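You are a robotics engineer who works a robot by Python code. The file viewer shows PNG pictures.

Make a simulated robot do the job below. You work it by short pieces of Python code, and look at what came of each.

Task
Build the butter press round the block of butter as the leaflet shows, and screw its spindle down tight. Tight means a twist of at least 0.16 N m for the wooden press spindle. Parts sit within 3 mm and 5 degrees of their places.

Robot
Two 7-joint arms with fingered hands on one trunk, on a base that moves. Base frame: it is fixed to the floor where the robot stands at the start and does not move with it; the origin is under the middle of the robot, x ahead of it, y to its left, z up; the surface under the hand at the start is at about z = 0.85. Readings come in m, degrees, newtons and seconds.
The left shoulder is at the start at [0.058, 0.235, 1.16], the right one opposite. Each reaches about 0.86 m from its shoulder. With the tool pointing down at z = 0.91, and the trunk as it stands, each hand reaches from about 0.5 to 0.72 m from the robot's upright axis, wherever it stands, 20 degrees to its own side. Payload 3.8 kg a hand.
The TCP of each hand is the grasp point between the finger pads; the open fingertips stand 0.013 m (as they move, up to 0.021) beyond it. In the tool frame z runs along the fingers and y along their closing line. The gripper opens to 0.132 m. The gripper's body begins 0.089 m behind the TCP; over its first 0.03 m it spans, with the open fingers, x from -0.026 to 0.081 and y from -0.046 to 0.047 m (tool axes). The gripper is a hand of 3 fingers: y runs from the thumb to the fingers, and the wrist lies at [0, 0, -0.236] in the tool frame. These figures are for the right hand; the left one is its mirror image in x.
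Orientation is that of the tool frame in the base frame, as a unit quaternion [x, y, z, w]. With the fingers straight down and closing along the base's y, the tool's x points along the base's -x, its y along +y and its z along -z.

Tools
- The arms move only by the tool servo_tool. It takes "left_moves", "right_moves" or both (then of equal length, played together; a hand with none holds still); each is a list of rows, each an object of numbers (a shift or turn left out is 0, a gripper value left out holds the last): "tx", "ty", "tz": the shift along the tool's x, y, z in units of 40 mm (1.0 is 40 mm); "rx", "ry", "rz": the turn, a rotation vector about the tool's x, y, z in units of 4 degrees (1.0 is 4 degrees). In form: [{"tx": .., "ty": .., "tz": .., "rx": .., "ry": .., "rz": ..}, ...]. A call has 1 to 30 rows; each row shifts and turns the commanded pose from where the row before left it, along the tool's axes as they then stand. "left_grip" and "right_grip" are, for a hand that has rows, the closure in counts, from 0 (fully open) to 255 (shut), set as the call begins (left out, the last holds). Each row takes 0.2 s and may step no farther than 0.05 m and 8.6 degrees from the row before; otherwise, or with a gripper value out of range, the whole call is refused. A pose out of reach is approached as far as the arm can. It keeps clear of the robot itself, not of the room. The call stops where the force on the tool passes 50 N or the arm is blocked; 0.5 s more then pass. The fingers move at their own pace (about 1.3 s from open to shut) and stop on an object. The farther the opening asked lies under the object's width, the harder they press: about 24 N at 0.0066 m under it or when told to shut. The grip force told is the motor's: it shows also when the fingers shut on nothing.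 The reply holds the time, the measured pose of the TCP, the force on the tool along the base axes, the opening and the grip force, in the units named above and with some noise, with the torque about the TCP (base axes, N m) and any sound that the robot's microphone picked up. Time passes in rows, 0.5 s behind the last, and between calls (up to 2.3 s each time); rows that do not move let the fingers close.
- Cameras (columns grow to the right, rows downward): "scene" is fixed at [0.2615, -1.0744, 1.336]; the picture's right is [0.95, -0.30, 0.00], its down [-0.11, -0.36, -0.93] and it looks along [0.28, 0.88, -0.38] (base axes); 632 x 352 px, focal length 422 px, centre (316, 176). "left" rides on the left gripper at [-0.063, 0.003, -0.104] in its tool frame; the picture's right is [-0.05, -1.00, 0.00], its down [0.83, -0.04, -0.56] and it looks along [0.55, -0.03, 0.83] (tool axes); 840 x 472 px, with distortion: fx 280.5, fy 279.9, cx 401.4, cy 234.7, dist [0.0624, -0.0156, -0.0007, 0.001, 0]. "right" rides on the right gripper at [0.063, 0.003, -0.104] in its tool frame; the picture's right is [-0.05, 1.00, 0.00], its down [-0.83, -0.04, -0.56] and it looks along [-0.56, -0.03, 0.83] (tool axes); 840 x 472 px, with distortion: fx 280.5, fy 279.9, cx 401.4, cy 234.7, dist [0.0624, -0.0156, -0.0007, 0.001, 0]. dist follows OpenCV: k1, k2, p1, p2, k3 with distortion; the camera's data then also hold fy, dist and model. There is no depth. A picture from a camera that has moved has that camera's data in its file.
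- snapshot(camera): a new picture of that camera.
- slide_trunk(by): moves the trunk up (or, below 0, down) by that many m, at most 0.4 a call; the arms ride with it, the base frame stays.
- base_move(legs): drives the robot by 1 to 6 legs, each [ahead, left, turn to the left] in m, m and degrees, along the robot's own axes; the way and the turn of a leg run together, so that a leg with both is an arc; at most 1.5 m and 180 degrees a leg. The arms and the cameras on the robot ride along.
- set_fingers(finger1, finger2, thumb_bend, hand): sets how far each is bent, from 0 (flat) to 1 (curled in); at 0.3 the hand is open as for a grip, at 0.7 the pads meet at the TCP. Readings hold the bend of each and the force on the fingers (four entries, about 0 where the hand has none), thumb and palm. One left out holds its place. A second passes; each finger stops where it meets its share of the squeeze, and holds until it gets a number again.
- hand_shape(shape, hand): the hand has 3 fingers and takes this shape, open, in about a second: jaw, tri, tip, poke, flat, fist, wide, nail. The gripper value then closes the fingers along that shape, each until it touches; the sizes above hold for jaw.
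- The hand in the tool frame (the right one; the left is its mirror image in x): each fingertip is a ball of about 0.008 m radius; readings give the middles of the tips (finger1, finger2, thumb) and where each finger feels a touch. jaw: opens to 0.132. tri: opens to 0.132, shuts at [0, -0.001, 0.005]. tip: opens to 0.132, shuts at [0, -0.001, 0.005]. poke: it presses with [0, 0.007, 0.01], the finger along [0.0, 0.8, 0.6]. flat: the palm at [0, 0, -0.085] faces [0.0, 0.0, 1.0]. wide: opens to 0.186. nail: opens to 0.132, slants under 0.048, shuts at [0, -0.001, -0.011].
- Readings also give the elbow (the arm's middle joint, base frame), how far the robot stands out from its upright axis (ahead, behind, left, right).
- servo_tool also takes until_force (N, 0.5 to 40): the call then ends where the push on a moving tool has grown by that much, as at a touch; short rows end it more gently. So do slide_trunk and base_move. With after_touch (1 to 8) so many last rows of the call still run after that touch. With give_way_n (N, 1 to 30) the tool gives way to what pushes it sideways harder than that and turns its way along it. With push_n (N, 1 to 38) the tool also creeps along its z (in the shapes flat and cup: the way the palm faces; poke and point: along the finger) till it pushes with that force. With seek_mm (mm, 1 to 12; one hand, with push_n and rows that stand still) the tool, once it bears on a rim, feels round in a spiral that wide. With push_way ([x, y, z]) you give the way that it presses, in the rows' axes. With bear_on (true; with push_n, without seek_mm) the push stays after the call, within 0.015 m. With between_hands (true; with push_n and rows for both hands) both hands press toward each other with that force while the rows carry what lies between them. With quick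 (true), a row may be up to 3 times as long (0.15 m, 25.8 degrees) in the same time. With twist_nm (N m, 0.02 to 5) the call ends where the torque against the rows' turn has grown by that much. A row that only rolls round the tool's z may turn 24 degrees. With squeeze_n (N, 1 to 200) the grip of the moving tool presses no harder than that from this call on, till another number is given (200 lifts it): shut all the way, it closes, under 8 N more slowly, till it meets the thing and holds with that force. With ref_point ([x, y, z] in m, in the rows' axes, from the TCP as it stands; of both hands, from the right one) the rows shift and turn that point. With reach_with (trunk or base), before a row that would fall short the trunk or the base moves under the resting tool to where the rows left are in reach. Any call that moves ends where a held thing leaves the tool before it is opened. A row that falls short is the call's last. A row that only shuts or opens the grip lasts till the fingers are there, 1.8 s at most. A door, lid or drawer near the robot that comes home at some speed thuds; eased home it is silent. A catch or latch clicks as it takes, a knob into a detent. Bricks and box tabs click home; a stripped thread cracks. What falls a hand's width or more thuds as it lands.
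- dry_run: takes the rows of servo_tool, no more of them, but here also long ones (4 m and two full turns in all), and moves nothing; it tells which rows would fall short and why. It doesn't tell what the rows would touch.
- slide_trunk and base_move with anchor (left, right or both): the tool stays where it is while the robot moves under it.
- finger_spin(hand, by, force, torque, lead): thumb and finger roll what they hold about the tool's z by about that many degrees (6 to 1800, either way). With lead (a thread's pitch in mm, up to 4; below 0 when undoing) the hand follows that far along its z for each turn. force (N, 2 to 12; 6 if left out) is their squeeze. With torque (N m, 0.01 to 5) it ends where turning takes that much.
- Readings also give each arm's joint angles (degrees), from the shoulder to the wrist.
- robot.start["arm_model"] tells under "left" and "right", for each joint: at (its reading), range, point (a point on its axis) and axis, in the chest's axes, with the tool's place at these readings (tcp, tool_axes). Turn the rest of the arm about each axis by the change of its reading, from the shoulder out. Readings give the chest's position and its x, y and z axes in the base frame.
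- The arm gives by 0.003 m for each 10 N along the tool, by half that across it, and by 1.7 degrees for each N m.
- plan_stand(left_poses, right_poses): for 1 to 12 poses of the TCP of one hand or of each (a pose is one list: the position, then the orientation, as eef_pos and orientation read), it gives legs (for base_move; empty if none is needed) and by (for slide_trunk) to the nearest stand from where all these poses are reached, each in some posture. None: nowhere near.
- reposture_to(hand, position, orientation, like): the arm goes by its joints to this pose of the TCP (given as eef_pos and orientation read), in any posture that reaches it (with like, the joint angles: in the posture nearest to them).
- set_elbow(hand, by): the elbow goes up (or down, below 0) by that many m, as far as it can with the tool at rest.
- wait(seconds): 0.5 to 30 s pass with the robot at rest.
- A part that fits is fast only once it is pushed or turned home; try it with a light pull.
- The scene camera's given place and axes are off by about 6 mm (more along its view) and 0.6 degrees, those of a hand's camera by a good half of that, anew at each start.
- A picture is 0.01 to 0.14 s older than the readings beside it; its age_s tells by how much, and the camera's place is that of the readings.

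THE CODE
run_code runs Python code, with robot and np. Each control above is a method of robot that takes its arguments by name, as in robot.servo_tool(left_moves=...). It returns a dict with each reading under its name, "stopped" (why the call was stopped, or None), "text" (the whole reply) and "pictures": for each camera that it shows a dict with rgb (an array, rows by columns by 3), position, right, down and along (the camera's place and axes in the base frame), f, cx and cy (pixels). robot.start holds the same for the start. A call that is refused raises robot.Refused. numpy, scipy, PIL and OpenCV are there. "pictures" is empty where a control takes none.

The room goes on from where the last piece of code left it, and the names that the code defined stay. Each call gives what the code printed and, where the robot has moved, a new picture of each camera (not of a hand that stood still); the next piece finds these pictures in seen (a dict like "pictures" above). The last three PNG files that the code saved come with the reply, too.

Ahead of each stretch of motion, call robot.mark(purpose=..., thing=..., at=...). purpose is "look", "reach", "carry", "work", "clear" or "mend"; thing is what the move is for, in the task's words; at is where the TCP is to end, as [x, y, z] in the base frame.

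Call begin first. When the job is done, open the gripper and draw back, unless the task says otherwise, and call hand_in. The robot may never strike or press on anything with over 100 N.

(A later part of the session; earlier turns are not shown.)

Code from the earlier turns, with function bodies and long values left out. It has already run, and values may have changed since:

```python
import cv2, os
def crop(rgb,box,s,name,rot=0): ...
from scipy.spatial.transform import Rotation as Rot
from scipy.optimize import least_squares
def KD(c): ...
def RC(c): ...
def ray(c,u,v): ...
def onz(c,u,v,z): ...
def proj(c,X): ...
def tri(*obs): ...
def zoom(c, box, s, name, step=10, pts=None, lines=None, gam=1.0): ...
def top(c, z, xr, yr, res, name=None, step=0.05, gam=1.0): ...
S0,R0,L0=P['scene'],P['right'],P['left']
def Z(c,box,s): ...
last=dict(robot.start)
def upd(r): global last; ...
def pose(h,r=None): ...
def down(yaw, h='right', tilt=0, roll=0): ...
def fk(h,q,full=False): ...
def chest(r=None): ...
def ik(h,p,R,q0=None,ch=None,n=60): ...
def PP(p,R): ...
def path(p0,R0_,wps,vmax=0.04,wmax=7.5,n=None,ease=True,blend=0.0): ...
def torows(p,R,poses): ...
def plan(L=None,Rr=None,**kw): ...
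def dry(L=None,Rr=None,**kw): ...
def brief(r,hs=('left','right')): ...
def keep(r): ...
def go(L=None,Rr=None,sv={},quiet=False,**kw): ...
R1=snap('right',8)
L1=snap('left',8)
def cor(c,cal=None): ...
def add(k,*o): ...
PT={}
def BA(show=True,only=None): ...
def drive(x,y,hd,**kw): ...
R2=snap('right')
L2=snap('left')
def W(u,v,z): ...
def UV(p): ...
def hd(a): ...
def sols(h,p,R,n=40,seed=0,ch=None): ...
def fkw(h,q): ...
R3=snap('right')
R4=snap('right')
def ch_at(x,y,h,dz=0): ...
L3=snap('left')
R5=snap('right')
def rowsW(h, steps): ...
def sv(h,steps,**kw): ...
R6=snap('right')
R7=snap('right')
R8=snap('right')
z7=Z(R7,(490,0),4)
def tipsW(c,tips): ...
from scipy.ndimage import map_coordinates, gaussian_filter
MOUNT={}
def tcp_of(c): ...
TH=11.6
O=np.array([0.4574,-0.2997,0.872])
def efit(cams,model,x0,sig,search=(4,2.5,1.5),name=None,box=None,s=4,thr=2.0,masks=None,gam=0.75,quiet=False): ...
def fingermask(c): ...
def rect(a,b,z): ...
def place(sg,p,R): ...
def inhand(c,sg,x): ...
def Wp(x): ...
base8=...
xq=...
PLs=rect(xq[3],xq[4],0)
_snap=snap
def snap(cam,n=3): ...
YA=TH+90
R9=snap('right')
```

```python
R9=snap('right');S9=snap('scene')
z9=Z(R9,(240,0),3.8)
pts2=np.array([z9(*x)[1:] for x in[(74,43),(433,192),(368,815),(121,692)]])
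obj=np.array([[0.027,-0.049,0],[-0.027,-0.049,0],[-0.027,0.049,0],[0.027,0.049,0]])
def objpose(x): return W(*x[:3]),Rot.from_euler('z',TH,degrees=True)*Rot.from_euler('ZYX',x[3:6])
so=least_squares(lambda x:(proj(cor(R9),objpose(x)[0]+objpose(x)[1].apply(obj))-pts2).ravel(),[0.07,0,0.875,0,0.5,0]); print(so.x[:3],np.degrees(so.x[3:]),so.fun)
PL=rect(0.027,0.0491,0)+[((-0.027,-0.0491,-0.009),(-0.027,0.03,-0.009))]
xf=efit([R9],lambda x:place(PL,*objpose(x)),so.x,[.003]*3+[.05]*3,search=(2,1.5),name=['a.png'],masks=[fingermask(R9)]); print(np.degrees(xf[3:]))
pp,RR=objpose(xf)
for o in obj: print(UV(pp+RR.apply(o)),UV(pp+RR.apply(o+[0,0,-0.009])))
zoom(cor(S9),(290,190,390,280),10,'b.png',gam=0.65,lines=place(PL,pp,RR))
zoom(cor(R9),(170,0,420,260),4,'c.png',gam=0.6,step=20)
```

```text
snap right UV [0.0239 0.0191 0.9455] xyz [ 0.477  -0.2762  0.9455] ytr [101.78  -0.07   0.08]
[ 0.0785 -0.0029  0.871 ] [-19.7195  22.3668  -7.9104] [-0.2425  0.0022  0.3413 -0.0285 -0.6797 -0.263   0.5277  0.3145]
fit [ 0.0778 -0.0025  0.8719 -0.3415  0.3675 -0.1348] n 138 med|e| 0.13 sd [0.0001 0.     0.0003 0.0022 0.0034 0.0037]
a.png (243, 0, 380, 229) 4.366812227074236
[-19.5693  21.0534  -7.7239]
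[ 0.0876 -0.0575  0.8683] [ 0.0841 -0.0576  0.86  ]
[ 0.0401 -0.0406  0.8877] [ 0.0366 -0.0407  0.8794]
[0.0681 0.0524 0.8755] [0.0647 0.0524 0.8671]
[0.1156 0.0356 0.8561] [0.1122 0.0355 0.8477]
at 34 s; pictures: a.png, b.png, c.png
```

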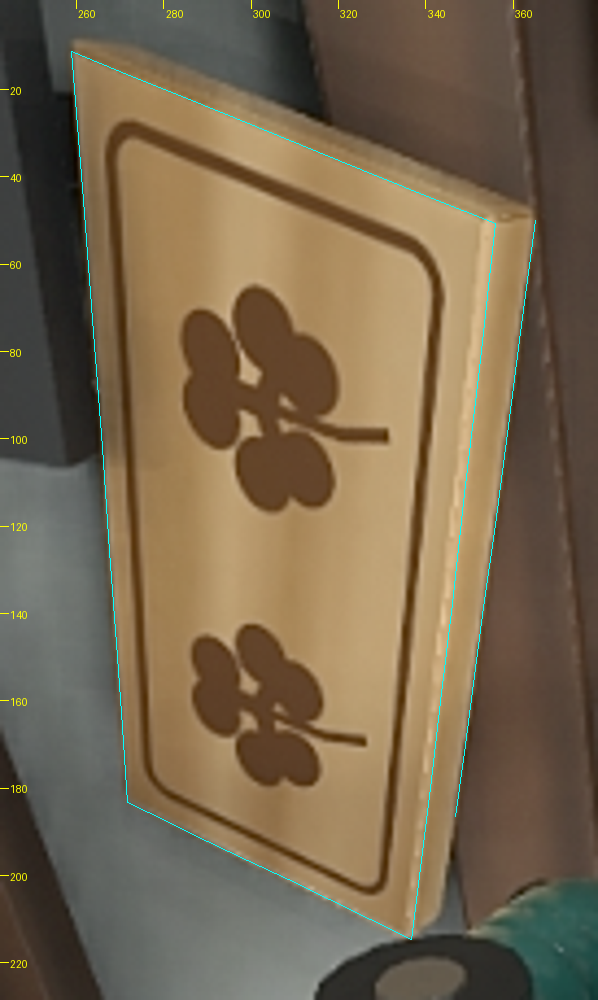

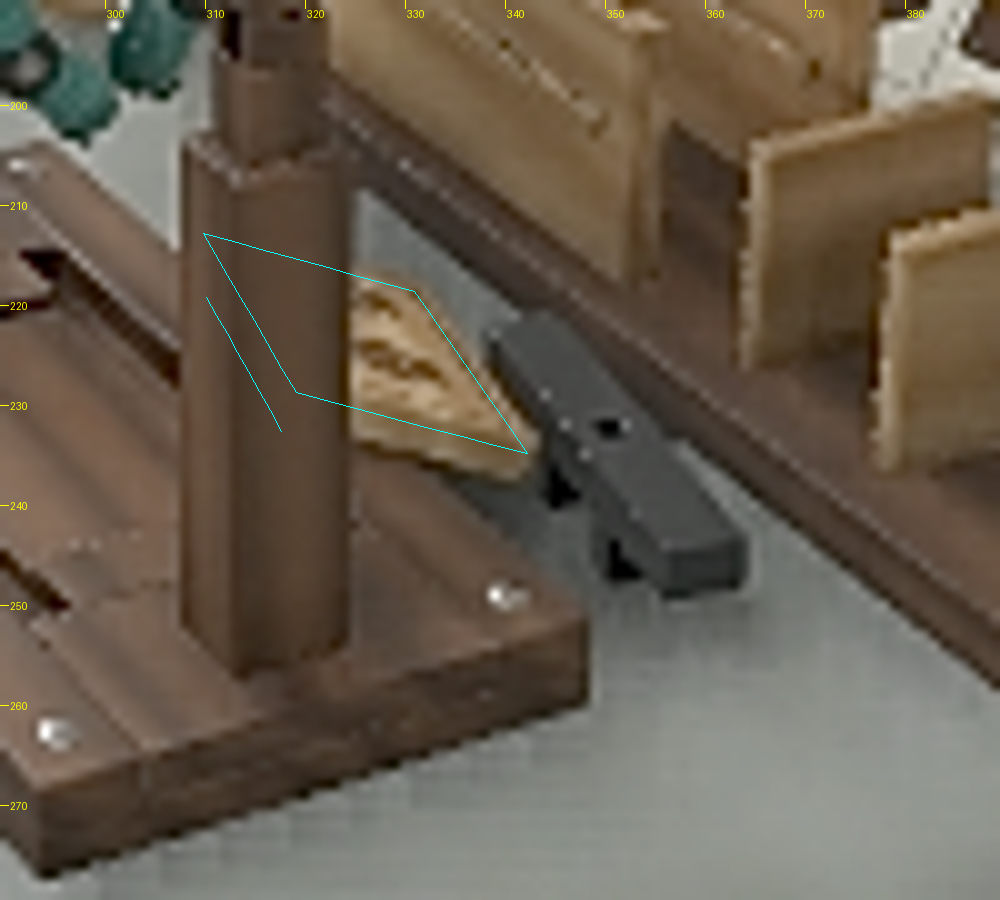

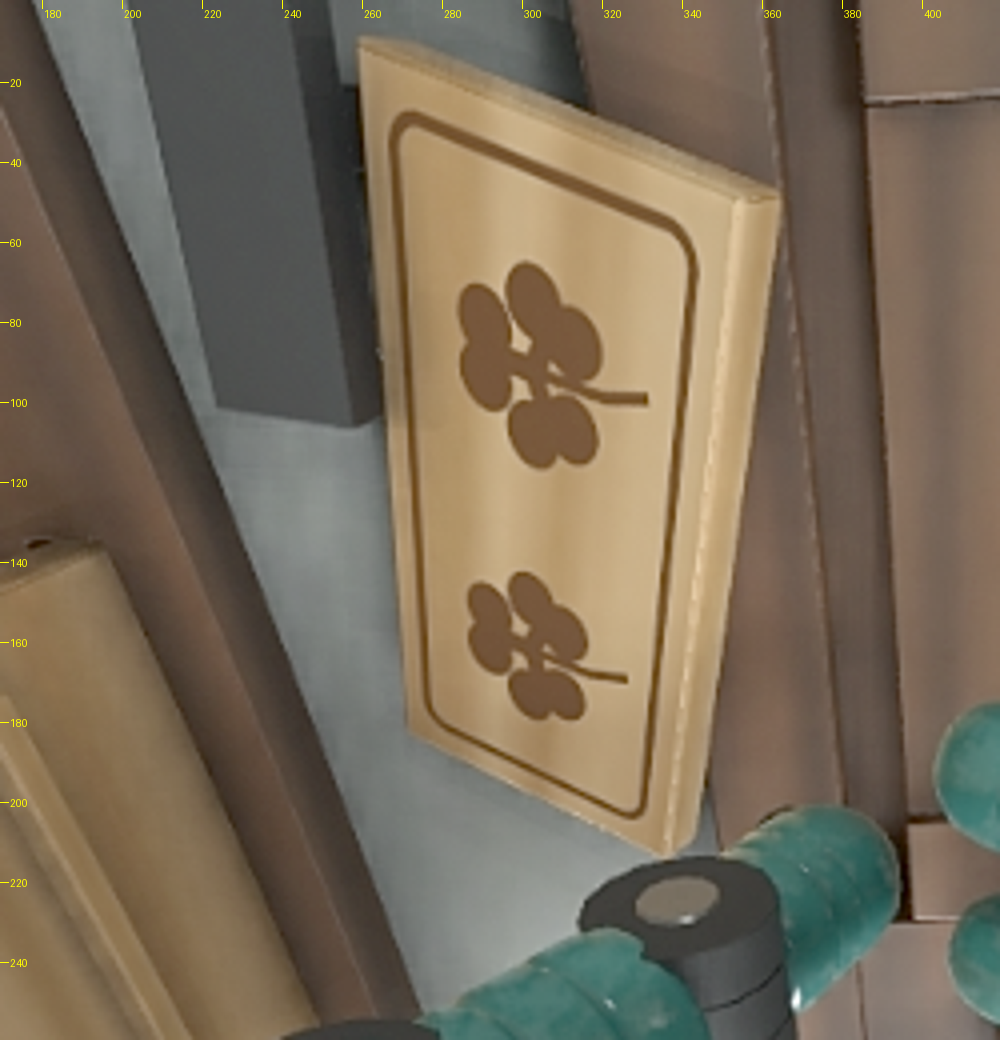

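```python
def platefit(c,x0,extra=True,name=['a.png'],search=(2.5,1.5),sig=None,cs=None):
    cs=cs or [c]
    x=efit(cs,lambda x:place(rect(0.027,0.0491,0),*objpose(x)),x0,sig or [.003]*3+[.05]*3,search=search,name=name,masks=[fingermask(k) for k in cs]); print('plate uvz',x[:3],'ypr',np.degrees(x[3:])); return x
robot.mark(purpose='mend',thing='print plate',at=W(0.069,-0.006,0.894).tolist())
r=go(Rr=[(W(0.055,0.002,0.94),down(140)),(W(0.069,-0.006,0.918),down(172))],blend=1,vmax=0.025,sv=dict(right_grip=200))
print(r['right_fingertips'])
R10=snap('right')
xf2=platefit(R10,xf,search=(4,2.5,1.5))
```

```text
t 36.2 stopped: None | base [0.0882, -0.3126, 12.0] trunk [-0.445, 0.037]
  right [0.5271, -0.29, 0.9186] yaw/tilt/roll [172.1  -0.2  -0.2] F [1.2, 0.4, 0.6] M [-0.03, -0.05, 0.01] open 0.0271 grip 0.0 q [96.0, 47.0, -70.2, 108.1, -91.0, 90.3, 11.2]
  > right joints allow a turn about the tool's z of: [160.0, -180.0]
[[0.0115, 0.0223, 0.0061], [-0.0119, 0.0229, 0.0057], [-0.0007, -0.0232, 0.0041]]
  snap right UV [ 0.07   -0.0024  0.9191] xyz [ 0.5265 -0.2879  0.9191] ytr [172.09  -0.18  -0.25]
fit [ 0.0772 -0.0015  0.8736 -0.349   0.413  -0.1238] n 91 med|e| 0.19 sd [0.0001 0.0001 0.0002 0.0027 0.0096 0.0097]
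a.png (285, 94, 501, 235) 6.018518518518518
plate uvz [ 0.0772 -0.0015  0.8736] ypr [-19.9954  23.6649  -7.0927]
at 36 s; pictures: scene, right, a.png
```

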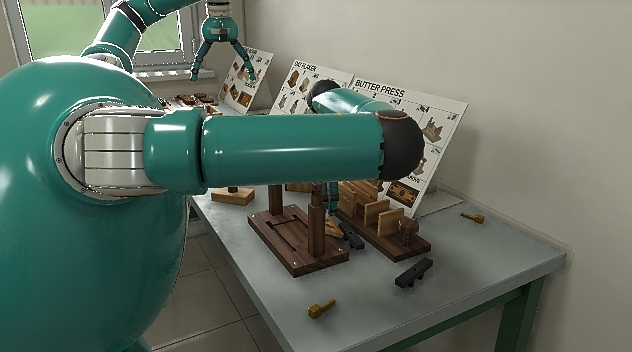

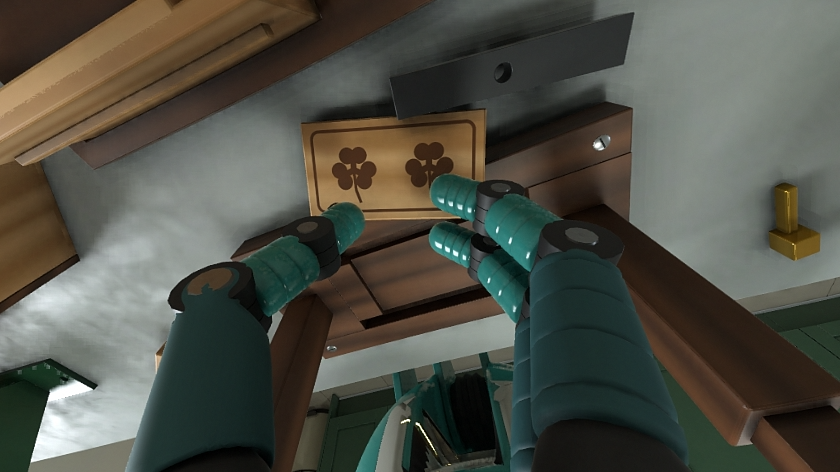

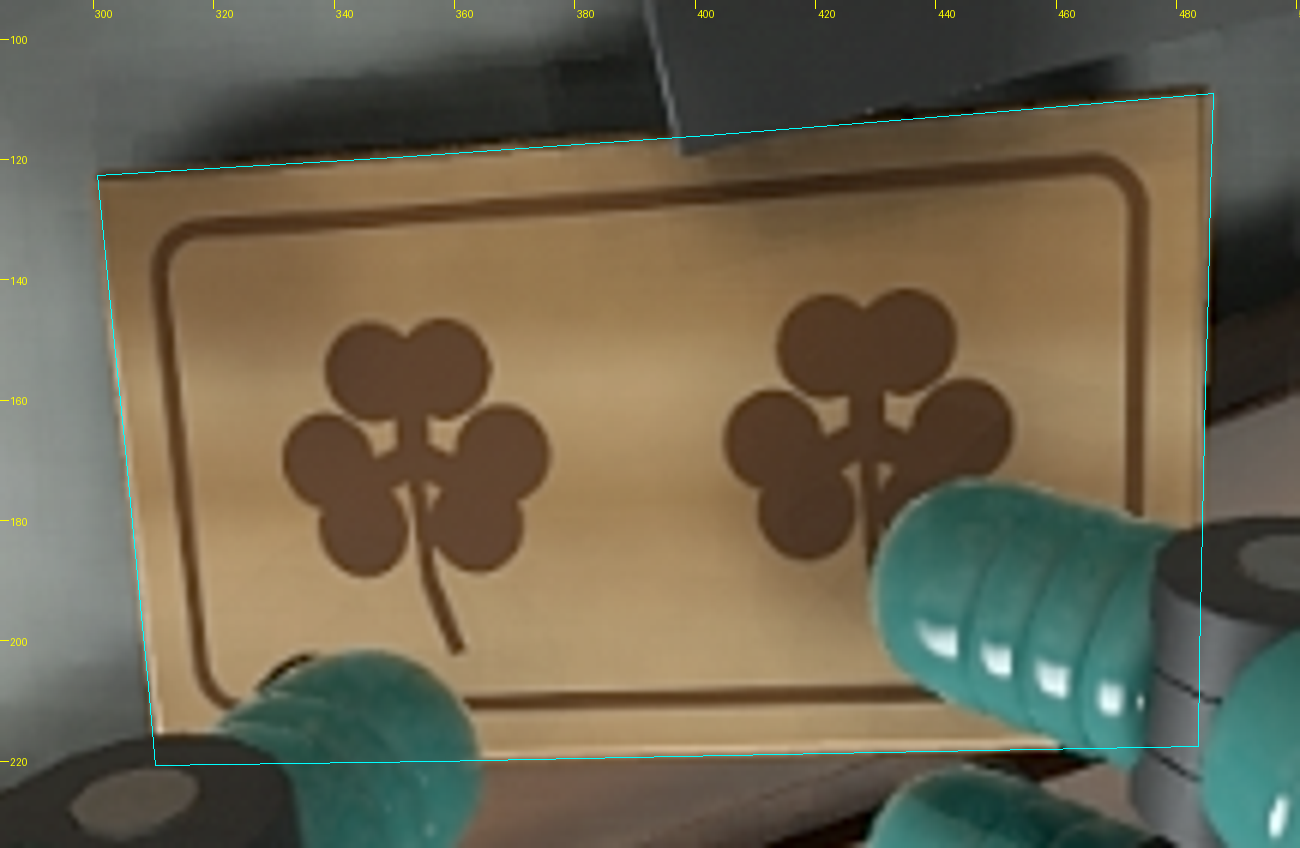

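```python
for i in range(3):
    c=dict(robot.snapshot(camera='right')['pictures']['right']); c['name']='right'; print(UV(tcp_of(c)[0]),c['age_s'])
print('capz',PT['blk'])
zc_=PT['blk'][2]
for uv in[(398,119),(390.5,77),(634,12),(626,64)]: print('cap',UV(onz(cor(R10),*uv,zc_)))
z9c=Z(R9,(170,0),4)
for xy in[(217,405),(352,428)]: print('cap9',UV(onz(cor(R9),*z9c(*xy)[1:],zc_)))
for xy in[(127,659),(187,614),(59,497)]: print('cap before',UV(onz(cor(R7),*z7(*xy)[1:],zc_)))
pp,RR=objpose(xf2)
for o in obj: print(UV(pp+RR.apply(o)),UV(pp+RR.apply(o+[0,0,-0.009])))
BASE=rect(0.0278,0.0502,0)+rect(0.0383,0.0705,0)+rect(0.062,0.121,0)
zoom(cor(R10),(220,80,660,370),3.2,'a.png',gam=0.6,step=20,lines=place(BASE,*Wp([0,0,0,0])),pts=[PT[k] for k in('sFL','sFR','sBR','sBL')])
```

```text
[ 0.07   -0.0024  0.9191] 0.023
[ 0.07   -0.0024  0.9191] 0.023
[ 0.07   -0.0024  0.9191] 0.023
capz [ 0.6329 -0.5034  0.876 ]
cap [ 0.1    -0.0152  0.876 ]
cap [ 0.1173 -0.0188  0.876 ]
cap [ 0.0998 -0.1151  0.876 ]
cap [ 0.0821 -0.113   0.876 ]
cap9 [ 0.1162 -0.0206  0.876 ]
cap9 [ 0.0992 -0.0173  0.876 ]
cap before [ 0.1026 -0.0168  0.876 ]
cap before [ 0.085  -0.0182  0.876 ]
cap before [ 0.0971 -0.0669  0.876 ]
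[ 0.0861 -0.0565  0.8683] [ 0.0823 -0.0563  0.8601]
[ 0.0396 -0.0396  0.89  ] [ 0.0359 -0.0394  0.8818]
[0.0683 0.0535 0.8789] [0.0645 0.0536 0.8707]
[0.1148 0.0366 0.8572] [0.111  0.0367 0.849 ]
at 36 s; pictures: a.png
```

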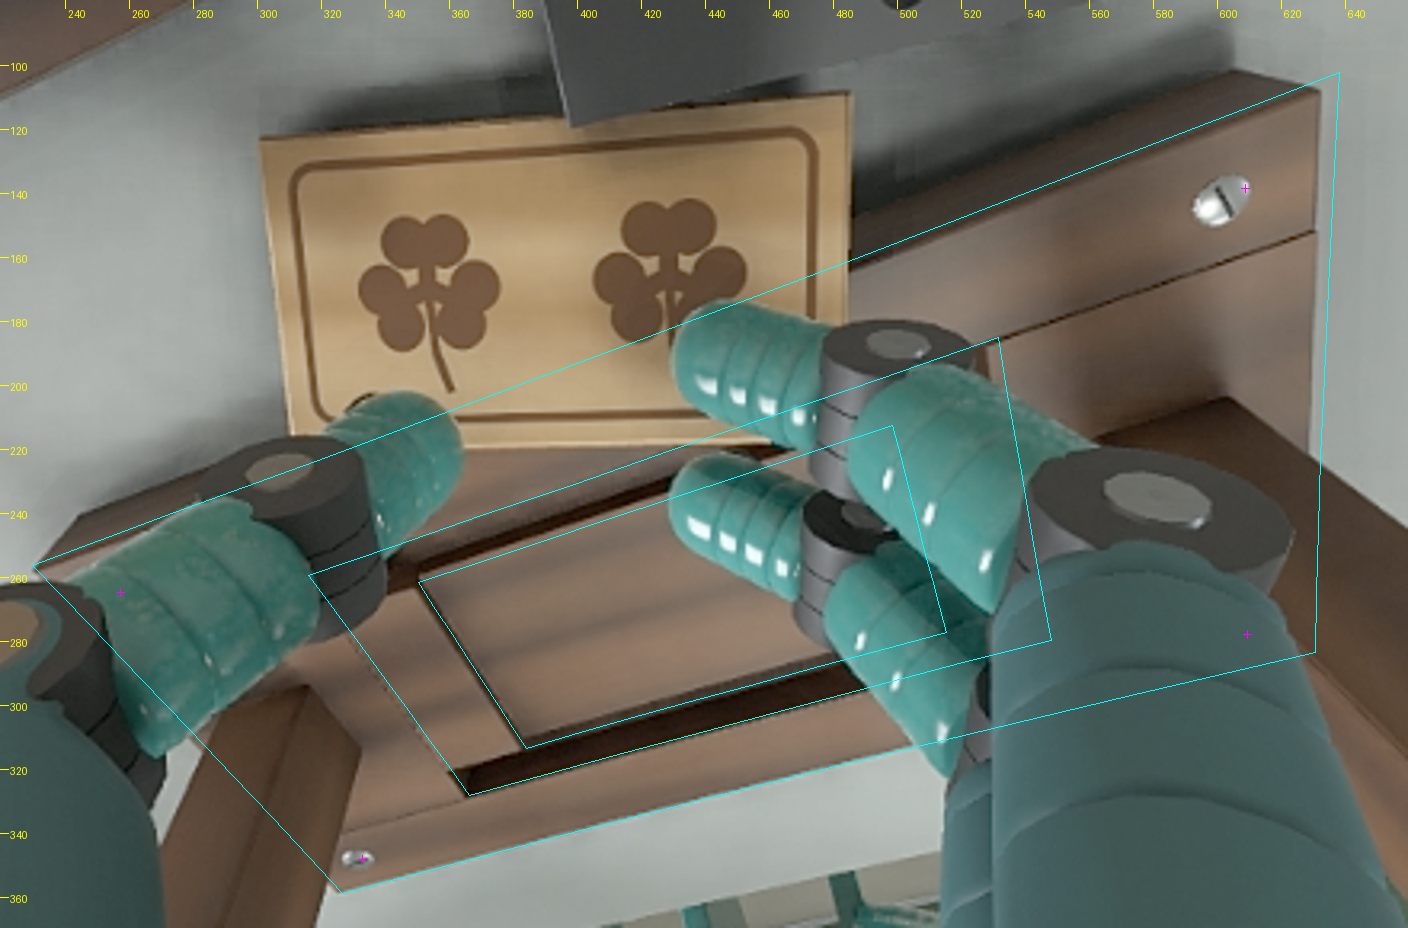

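```python
def dW(du,dv,dz): return W(du,dv,dz)-W(0,0,0)
r=sv('right',[dW(0.001,-0.004,-0.006)]*2+[dW(0,0,-0.003)]+[dW(0,0,-0.0012)]*11,until_force=4)
R11=snap('right')
```

```text
t 39.4 stopped: stopped in row 12 (right hand): the force on the tool changed by as much as was asked; the commanded pose now lies on the row's line, as far along as the tool got | base [0.0882, -0.3126, 12.0] trunk [-0.445, 0.037]
  right [0.5304, -0.2972, 0.8961] yaw/tilt/roll [172.   -0.2  -0.1] F [0.6, 0.3, 0.7] M [-0.05, -0.03, 0.02] open 0.0281 grip 0.0 q [93.6, 47.6, -71.5, 108.4, -93.5, 88.6, 10.3]
  > right joints allow a turn about the tool's z of: [160.0, -180.0]
  > stopped in row 12 (right hand): the force on the tool changed by as much as was asked; the commanded pose now lies on the row's line, as far along as the tool got
   UV [ 0.072  -0.0122  0.8961] tips [[0.0122, 0.0216, 0.0053], [-0.0119, 0.0229, 0.0057], [-0.0007, -0.0232, 0.0041]] ff [0.1, 0.6, 0.0, 0.0, 0.0, 0.0]
  snap right UV [ 0.0704 -0.0125  0.8955] xyz [ 0.5289 -0.2978  0.8955] ytr [172.07  -0.13  -0.04]
at 39 s; pictures: scene, right
```

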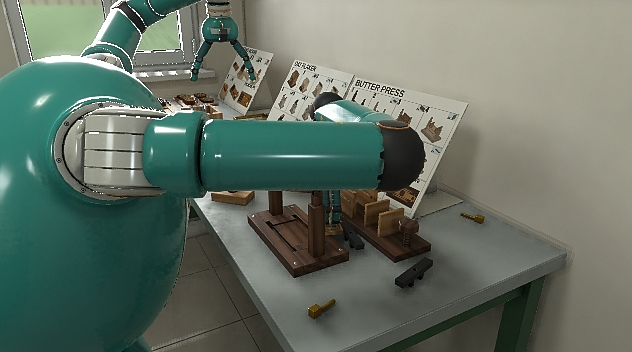

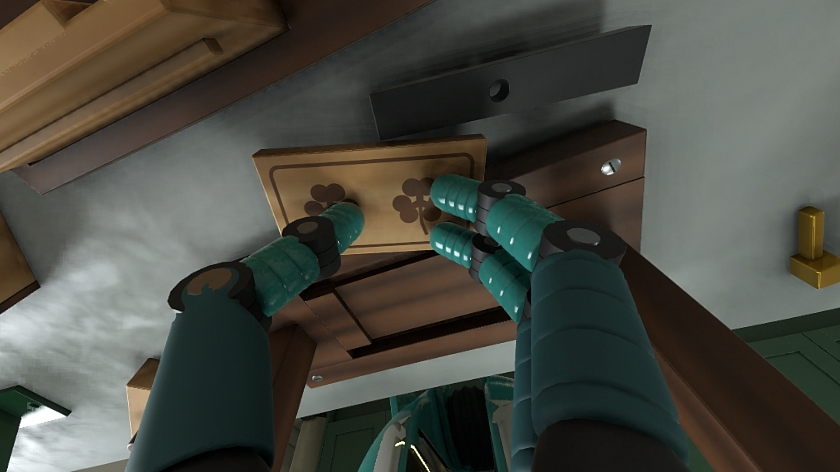

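```python
def basefit(c,sg,name=['b.png'],x0=[0,0,0,0],search=(4,2,1.5),sig=[.003,.003,.0006,.005],mask=None):
    m=fingermask(c) if mask is None else mask
    x=efit([c],lambda x:place(sg,*Wp(x)),x0,sig,name=name,search=search,masks=[m],gam=0.6); return x
def L(u0,v0,u1,v1,z=0): return ((u0,v0,z),(u1,v1,z))
xf3=platefit(R11,[0.079,-0.002,0.881,np.radians(-20),0,0],search=(5,2.5,1.5),sig=[.003,.003,.001,.05,.02,.02])
sg=[L(-0.0278,0.0502,0.025,0.0502),L(-0.0383,-0.03,-0.0383,0.0705),L(-0.062,-0.03,-0.062,0.115),L(0.0,-0.121,0.06,-0.121),L(0.0383,-0.12,0.0383,-0.075),L(-0.0383,0.0705,-0.0278,0.0705)]
xb=basefit(R11,sg)
```

```text
fit [ 0.0781 -0.0037  0.8824 -0.3234 -0.084   0.0154] n 61 med|e| 0.18 sd [0.0001 0.0002 0.0002 0.005  0.0048 0.0135]
a.png (222, 117, 504, 267) 4.609929078014185
plate uvz [ 0.0781 -0.0037  0.8824] ypr [-18.5309  -4.8119   0.8836]
fit [-0.0022 -0.0005 -0.0014 -0.0025] n 141 med|e| 0.36 sd [0.0001 0.0001 0.0001 0.0009]
b.png (302, 117, 662, 402) 3.508771929824561
at 39 s; pictures: a.png, b.png
```

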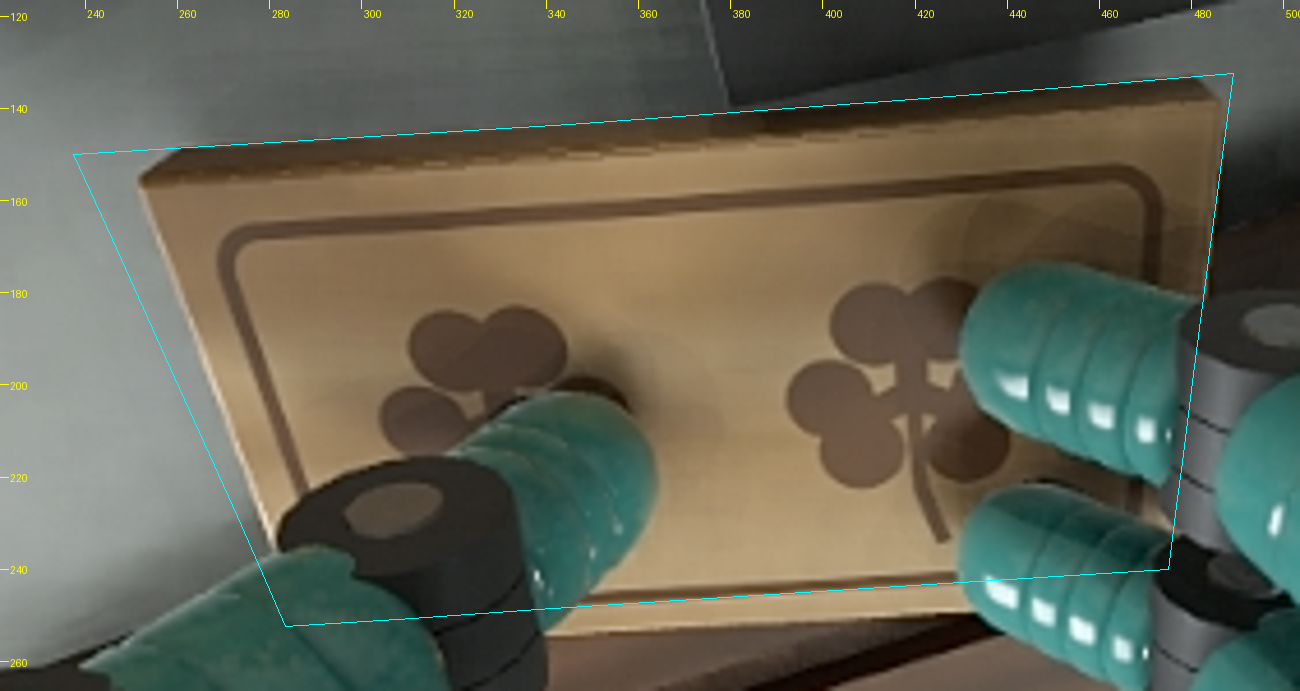

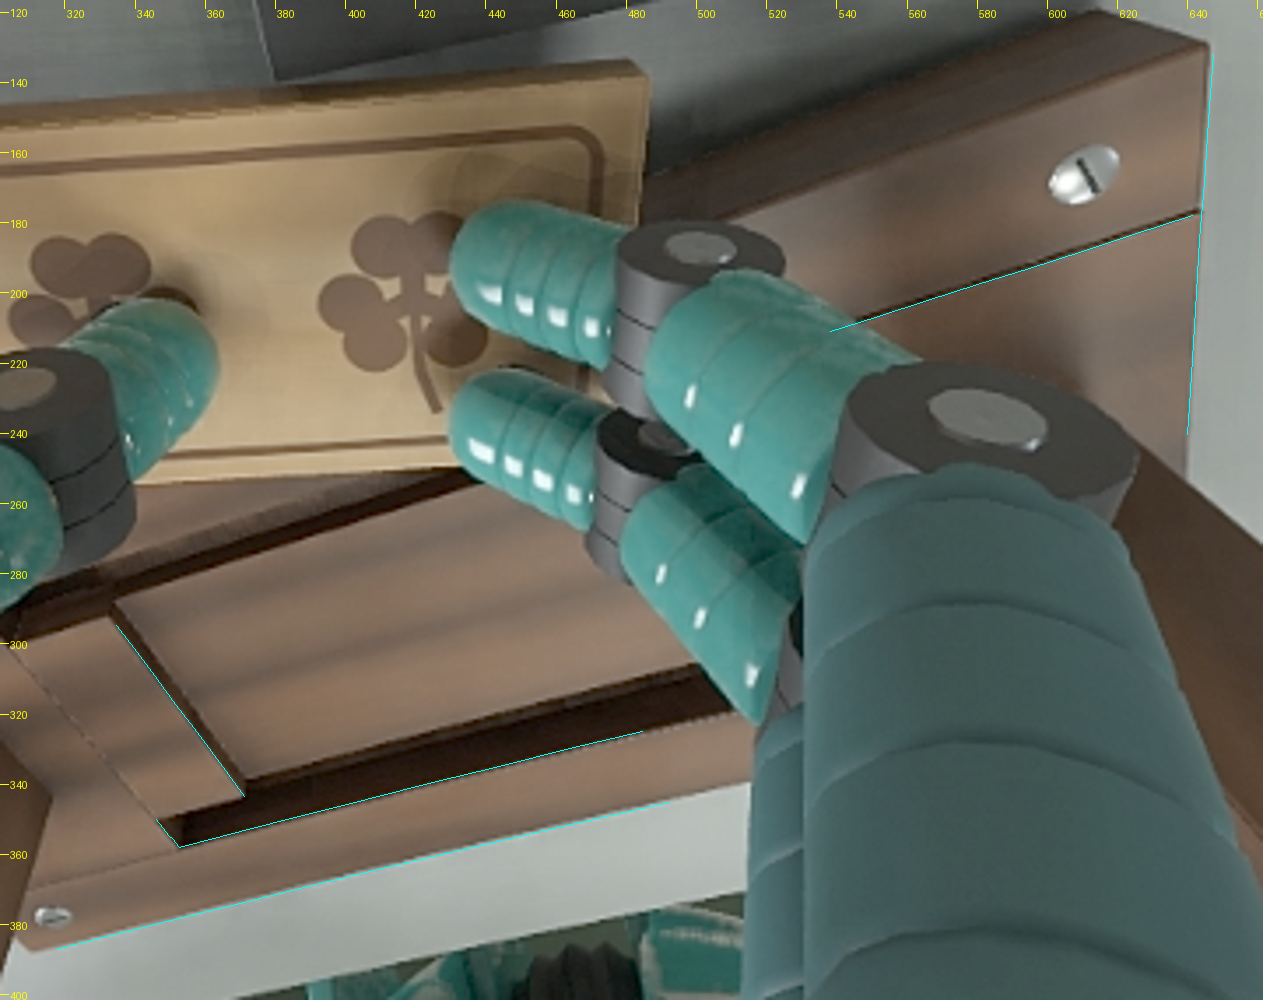

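```python
def hp(c,sg):
    g=np.log(np.asarray(c['rgb'],np.float32)[...,0]+8); return gaussian_filter(g,sg)
aa,bb=np.meshgrid(np.arange(-0.0245,0.0246,0.0006),np.arange(-0.0465,0.0466,0.0006)); GP=np.stack([aa.ravel(),bb.ravel(),0*aa.ravel()],-1)
p4=np.array([xq[0],xq[1],0.859]); Rq=Rot.from_euler('z',xq[2]-np.pi/2)
def samp(img,c,X): uv=proj(c,X); return map_coordinates(img,[uv[:,1],uv[:,0]],order=1,mode='nearest'),uv
def texfit(c,x0,sig,name='a.png',pose_=objpose):
    c=cor(c); m=fingermask(c); m=cv2.dilate(m.astype(np.uint8),np.ones((9,9),np.uint8))>0; x=np.array(x0,float); H,Wd=m.shape
    for sg in(4,2,0.8):
        T,_=samp(hp(R4,sg*0.7),cor(R4),p4+Rq.apply(GP)); I=hp(c,sg)
        p,R=pose_(x); _,uv=samp(I,c,p+R.apply(GP)); ok=(uv[:,0]>2)&(uv[:,0]<Wd-3)&(uv[:,1]>2)&(uv[:,1]<H-3); ok[ok]=~m[uv[ok,1].astype(int),uv[ok,0].astype(int)]
        g=GP[ok]; A=np.c_[T[ok],np.ones(ok.sum()),g[:,0]*30,g[:,1]*20,(g[:,0]*30)**2,(g[:,1]*20)**2]; Pi=np.linalg.pinv(A)
        def res(y):
            p,R=pose_(y); v,_=samp(I,c,p+R.apply(g)); return np.r_[(v-A@(Pi@v))/0.3,(y-x0)/np.array(sig)*.3]
        so=least_squares(res,x,x_scale=sig,diff_step=None,loss='soft_l1',f_scale=0.3); x=so.x
    p,R=pose_(x); ls=place(rect(0.027,0.0491,0),p,R); q=proj(c,np.array(ls).reshape(-1,3))
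    bx=(int(max(0,q[:,0].min()-40)),int(max(0,q[:,1].min()-40)),int(min(Wd,q[:,0].max()+40)),int(min(H,q[:,1].max()+60)))
    if name: zoom(c,bx,4,name,step=20,lines=ls,gam=0.65); print(bx)
    print('plate',x[:3],np.degrees(x[3:]),'rms',np.sqrt(np.mean(so.fun**2))*.3); return x
xf3=texfit(R11,[0.0745,-0.005,0.880,np.radians(-19),0,0],[.003,.003,.002,.05,.04,.04])
```

```text
(285, 119, 437, 229)
plate [0.0136 0.0701 0.5873] [-16.0698 -62.2126  -1.9047] rms 0.123059558817785
at 39 s; pictures: a.png
```

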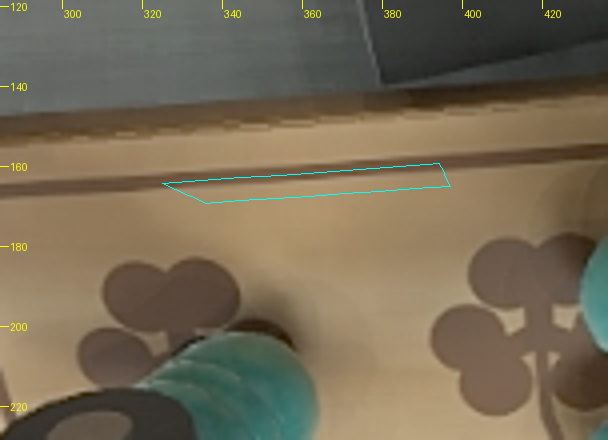

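```python
def texfit(c,x0,sig,name='a.png',pose_=objpose):
    c=cor(c); m=fingermask(c); m=cv2.dilate(m.astype(np.uint8),np.ones((9,9),np.uint8))>0; x=np.array(x0,float); H,Wd=m.shape
    for sg in(4,2,0.8):
        T,_=samp(hp(R4,sg*0.7),cor(R4),p4+Rq.apply(GP)); I=hp(c,sg)
        p,R=pose_(x); _,uv=samp(I,c,p+R.apply(GP)); ok=(uv[:,0]>2)&(uv[:,0]<Wd-3)&(uv[:,1]>2)&(uv[:,1]<H-3); ok[ok]=~m[uv[ok,1].astype(int),uv[ok,0].astype(int)]
        g=GP[ok]; t=T[ok]; B=np.c_[np.ones(ok.sum()),g[:,0]*30,g[:,1]*20,(g[:,0]*30)**2,(g[:,1]*20)**2]; Pi=np.linalg.pinv(B)
        t=t-B@(Pi@t); t/=t.std()
        def res(y):
            p,R=pose_(y); v,_=samp(I,c,p+R.apply(g)); v=v-B@(Pi@v); return np.r_[(v/v.std()-t)*0.2,(y-x0)/np.array(sig)*.5]
        so=least_squares(res,x,x_scale=sig,loss='soft_l1',f_scale=0.15); x=so.x
    p,R=pose_(x); ls=place(rect(0.027,0.0491,0),p,R); q=proj(c,np.array(ls).reshape(-1,3))
    bx=(int(max(0,q[:,0].min()-40)),int(max(0,q[:,1].min()-40)),int(min(Wd,q[:,0].max()+40)),int(min(H,q[:,1].max()+60)))
    if name: zoom(c,bx,4,name,step=20,lines=ls,gam=0.65); print(bx)
    print('plate',x[:3],np.degrees(x[3:]),'rms',np.sqrt(np.mean(so.fun**2))*5); return x
xf3=texfit(R11,[0.0745,-0.005,0.880,np.radians(-19),0,0],[.003,.003,.002,.05,.04,.04])
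```

```text
(212, 99, 529, 316)
plate [ 0.0735 -0.004   0.8797] [-18.0964  -0.1303  -0.919 ] rms 0.9361753470696483
at 39 s; pictures: a.png
```

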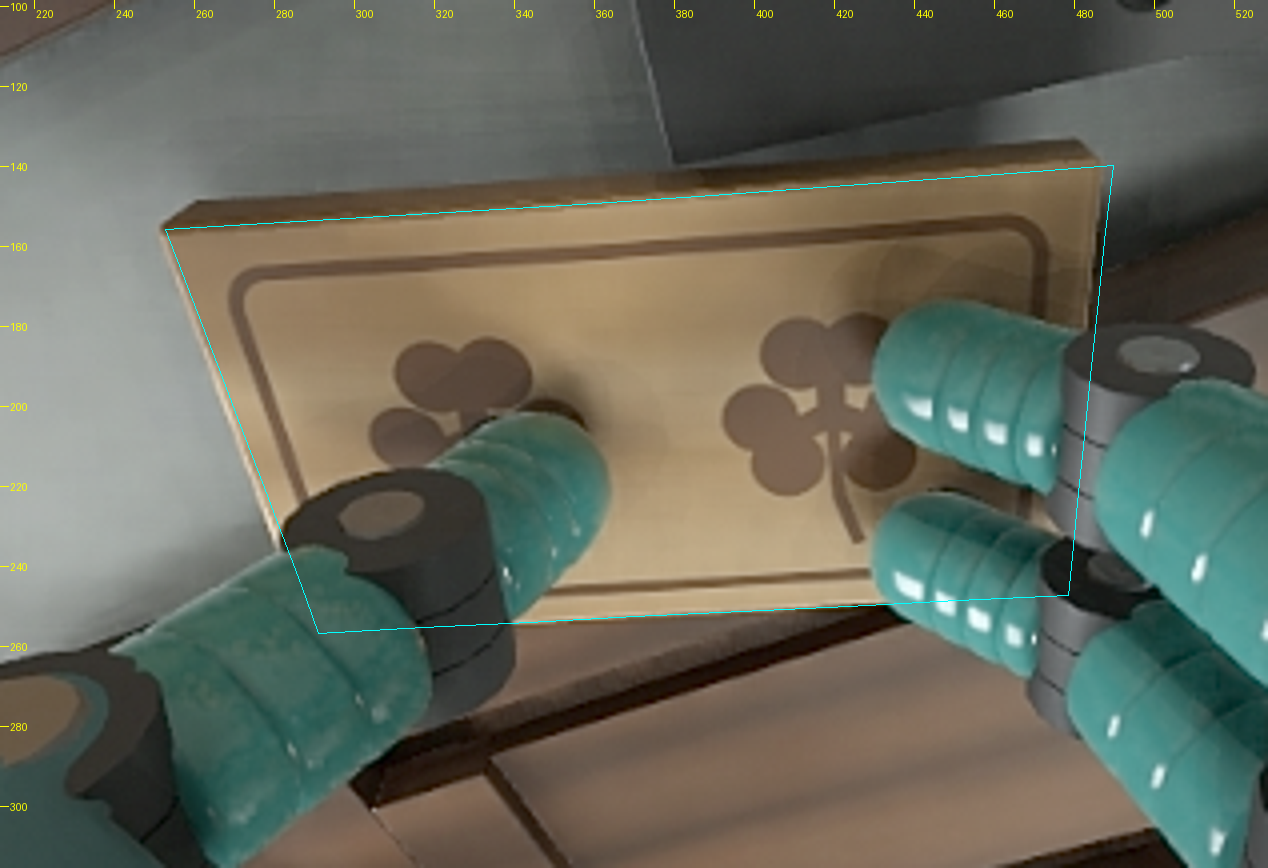

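```python
def about(p,R,c,ang,shift):
    Rz=Rot.from_euler('z',ang,degrees=True); return c+Rz.apply(p-c)+shift,Rz*R
p,R=pose('right'); cen=W(0.0735,-0.0035,p[2])
ps=[(p,R)]*3+[about(p,R,cen,18.5*s,dW(-0.021,0.003,0)*s) for s in np.linspace(0,1,11)[1:]]
r=upd(robot.servo_tool(right_moves=torows(p,R,ps),push_n=4)); brief(r,['right']); print(r['right_finger forces'])
R12=snap('right')
zoom(cor(R12),(240,110,600,390),4,'a.png',gam=0.6,step=20,lines=place(BASE,*Wp([0,0,0,0])))
```

```text
t 42.4 stopped: None | base [0.0882, -0.3126, 12.0] trunk [-0.445, 0.037]
  right [0.5109, -0.2986, 0.8959] yaw/tilt/roll [-169.4   -0.5    0. ] F [0.8, 0.5, 3.3] M [-0.03, 0.01, 0.03] open 0.0298 grip 0.0 q [93.6, 47.9, -71.8, 112.2, -93.9, 88.5, -4.5]
  > right joints allow a turn about the tool's z of: [180.0, -160.0]
[0.1, 3.5, 0.1, 0.0, 0.3, 0.0]
  snap right UV [ 0.0539 -0.0096  0.8944] xyz [ 0.5121 -0.2983  0.8944] ytr [-169.49   -0.47    0.09]
at 42 s; pictures: scene, right, a.png
```

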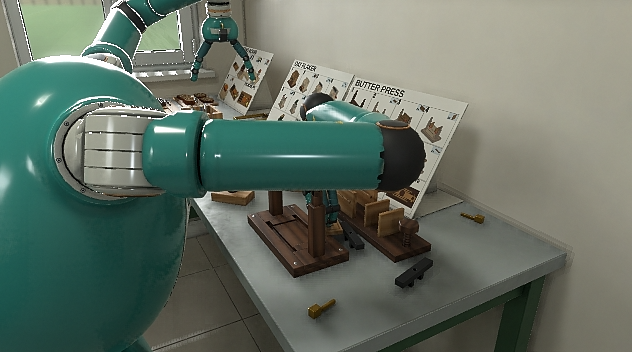

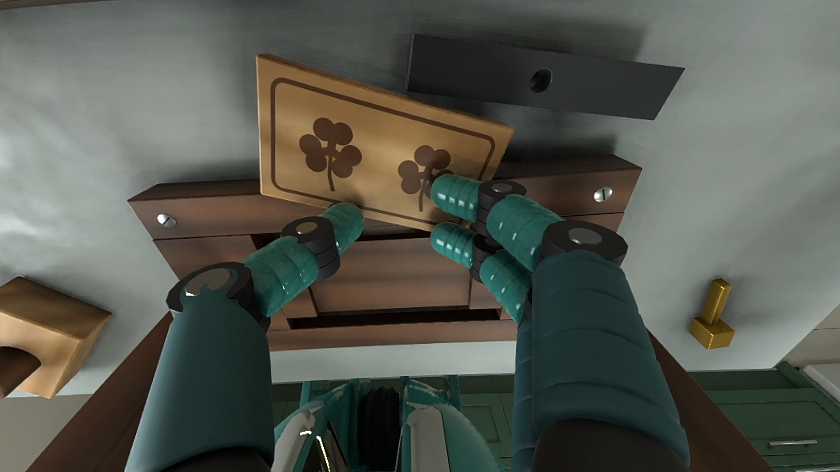

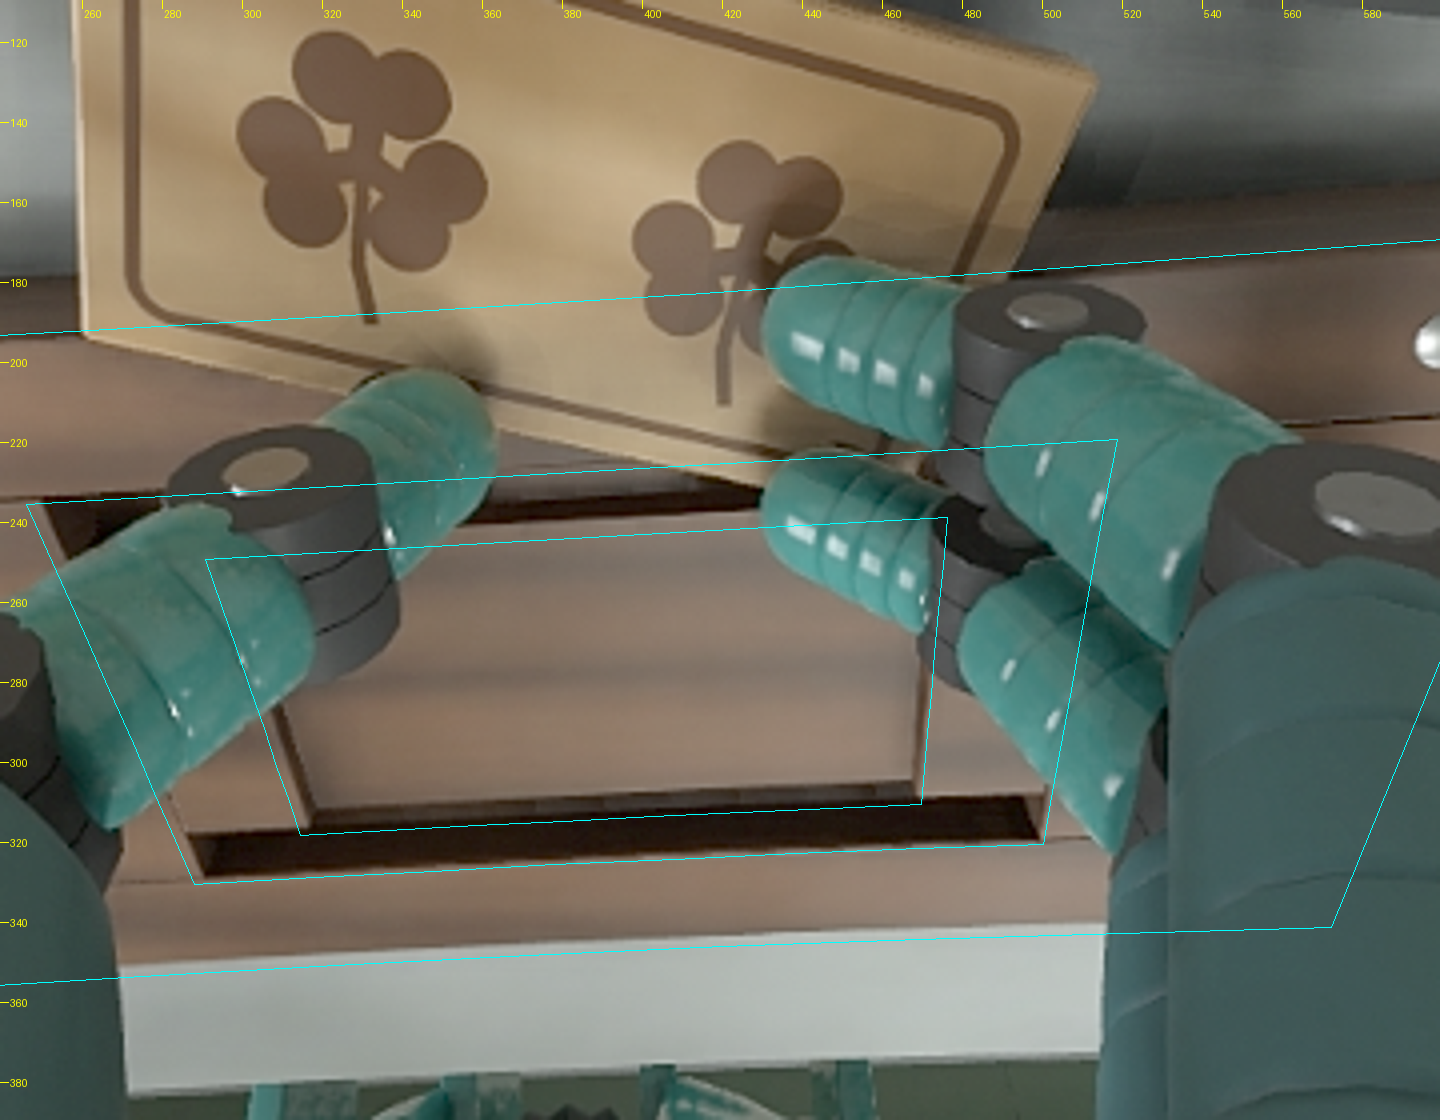

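```python
p,R=pose('right')
ps=[(p+dW(0.008,0,0.0125)*s,R) for s in np.linspace(0,1,7)[1:]]
ps+=path(*ps[-1],[(W(0.083,-0.002,0.922),down(172,tilt=6))],vmax=0.015)
r=upd(robot.servo_tool(right_moves=torows(p,R,ps))); brief(r,['right'])
R13=snap('right')
zoom(cor(R13),(260,40,600,300),4,'a.png',gam=0.6,step=20,lines=place(BASE,*Wp([0,0,0,0])))
```

```text
t 44.7 stopped: None | base [0.0882, -0.3126, 12.0] trunk [-0.445, 0.037]
  right [0.5383, -0.2849, 0.9215] yaw/tilt/roll [172.1   6.5  -0.4] F [0.5, -0.2, -0.3] M [0.01, -0.01, 0.02] open 0.0294 grip 0.0 q [95.2, 46.2, -68.5, 100.2, -85.2, 91.0, 4.0]
  > right joints allow a turn about the tool's z of: [170.0, -170.0]
  snap right UV [ 0.0829 -0.0022  0.9226] xyz [ 0.539  -0.2852  0.9226] ytr [172.14   6.46  -0.33]
at 45 s; pictures: scene, right, a.png
```

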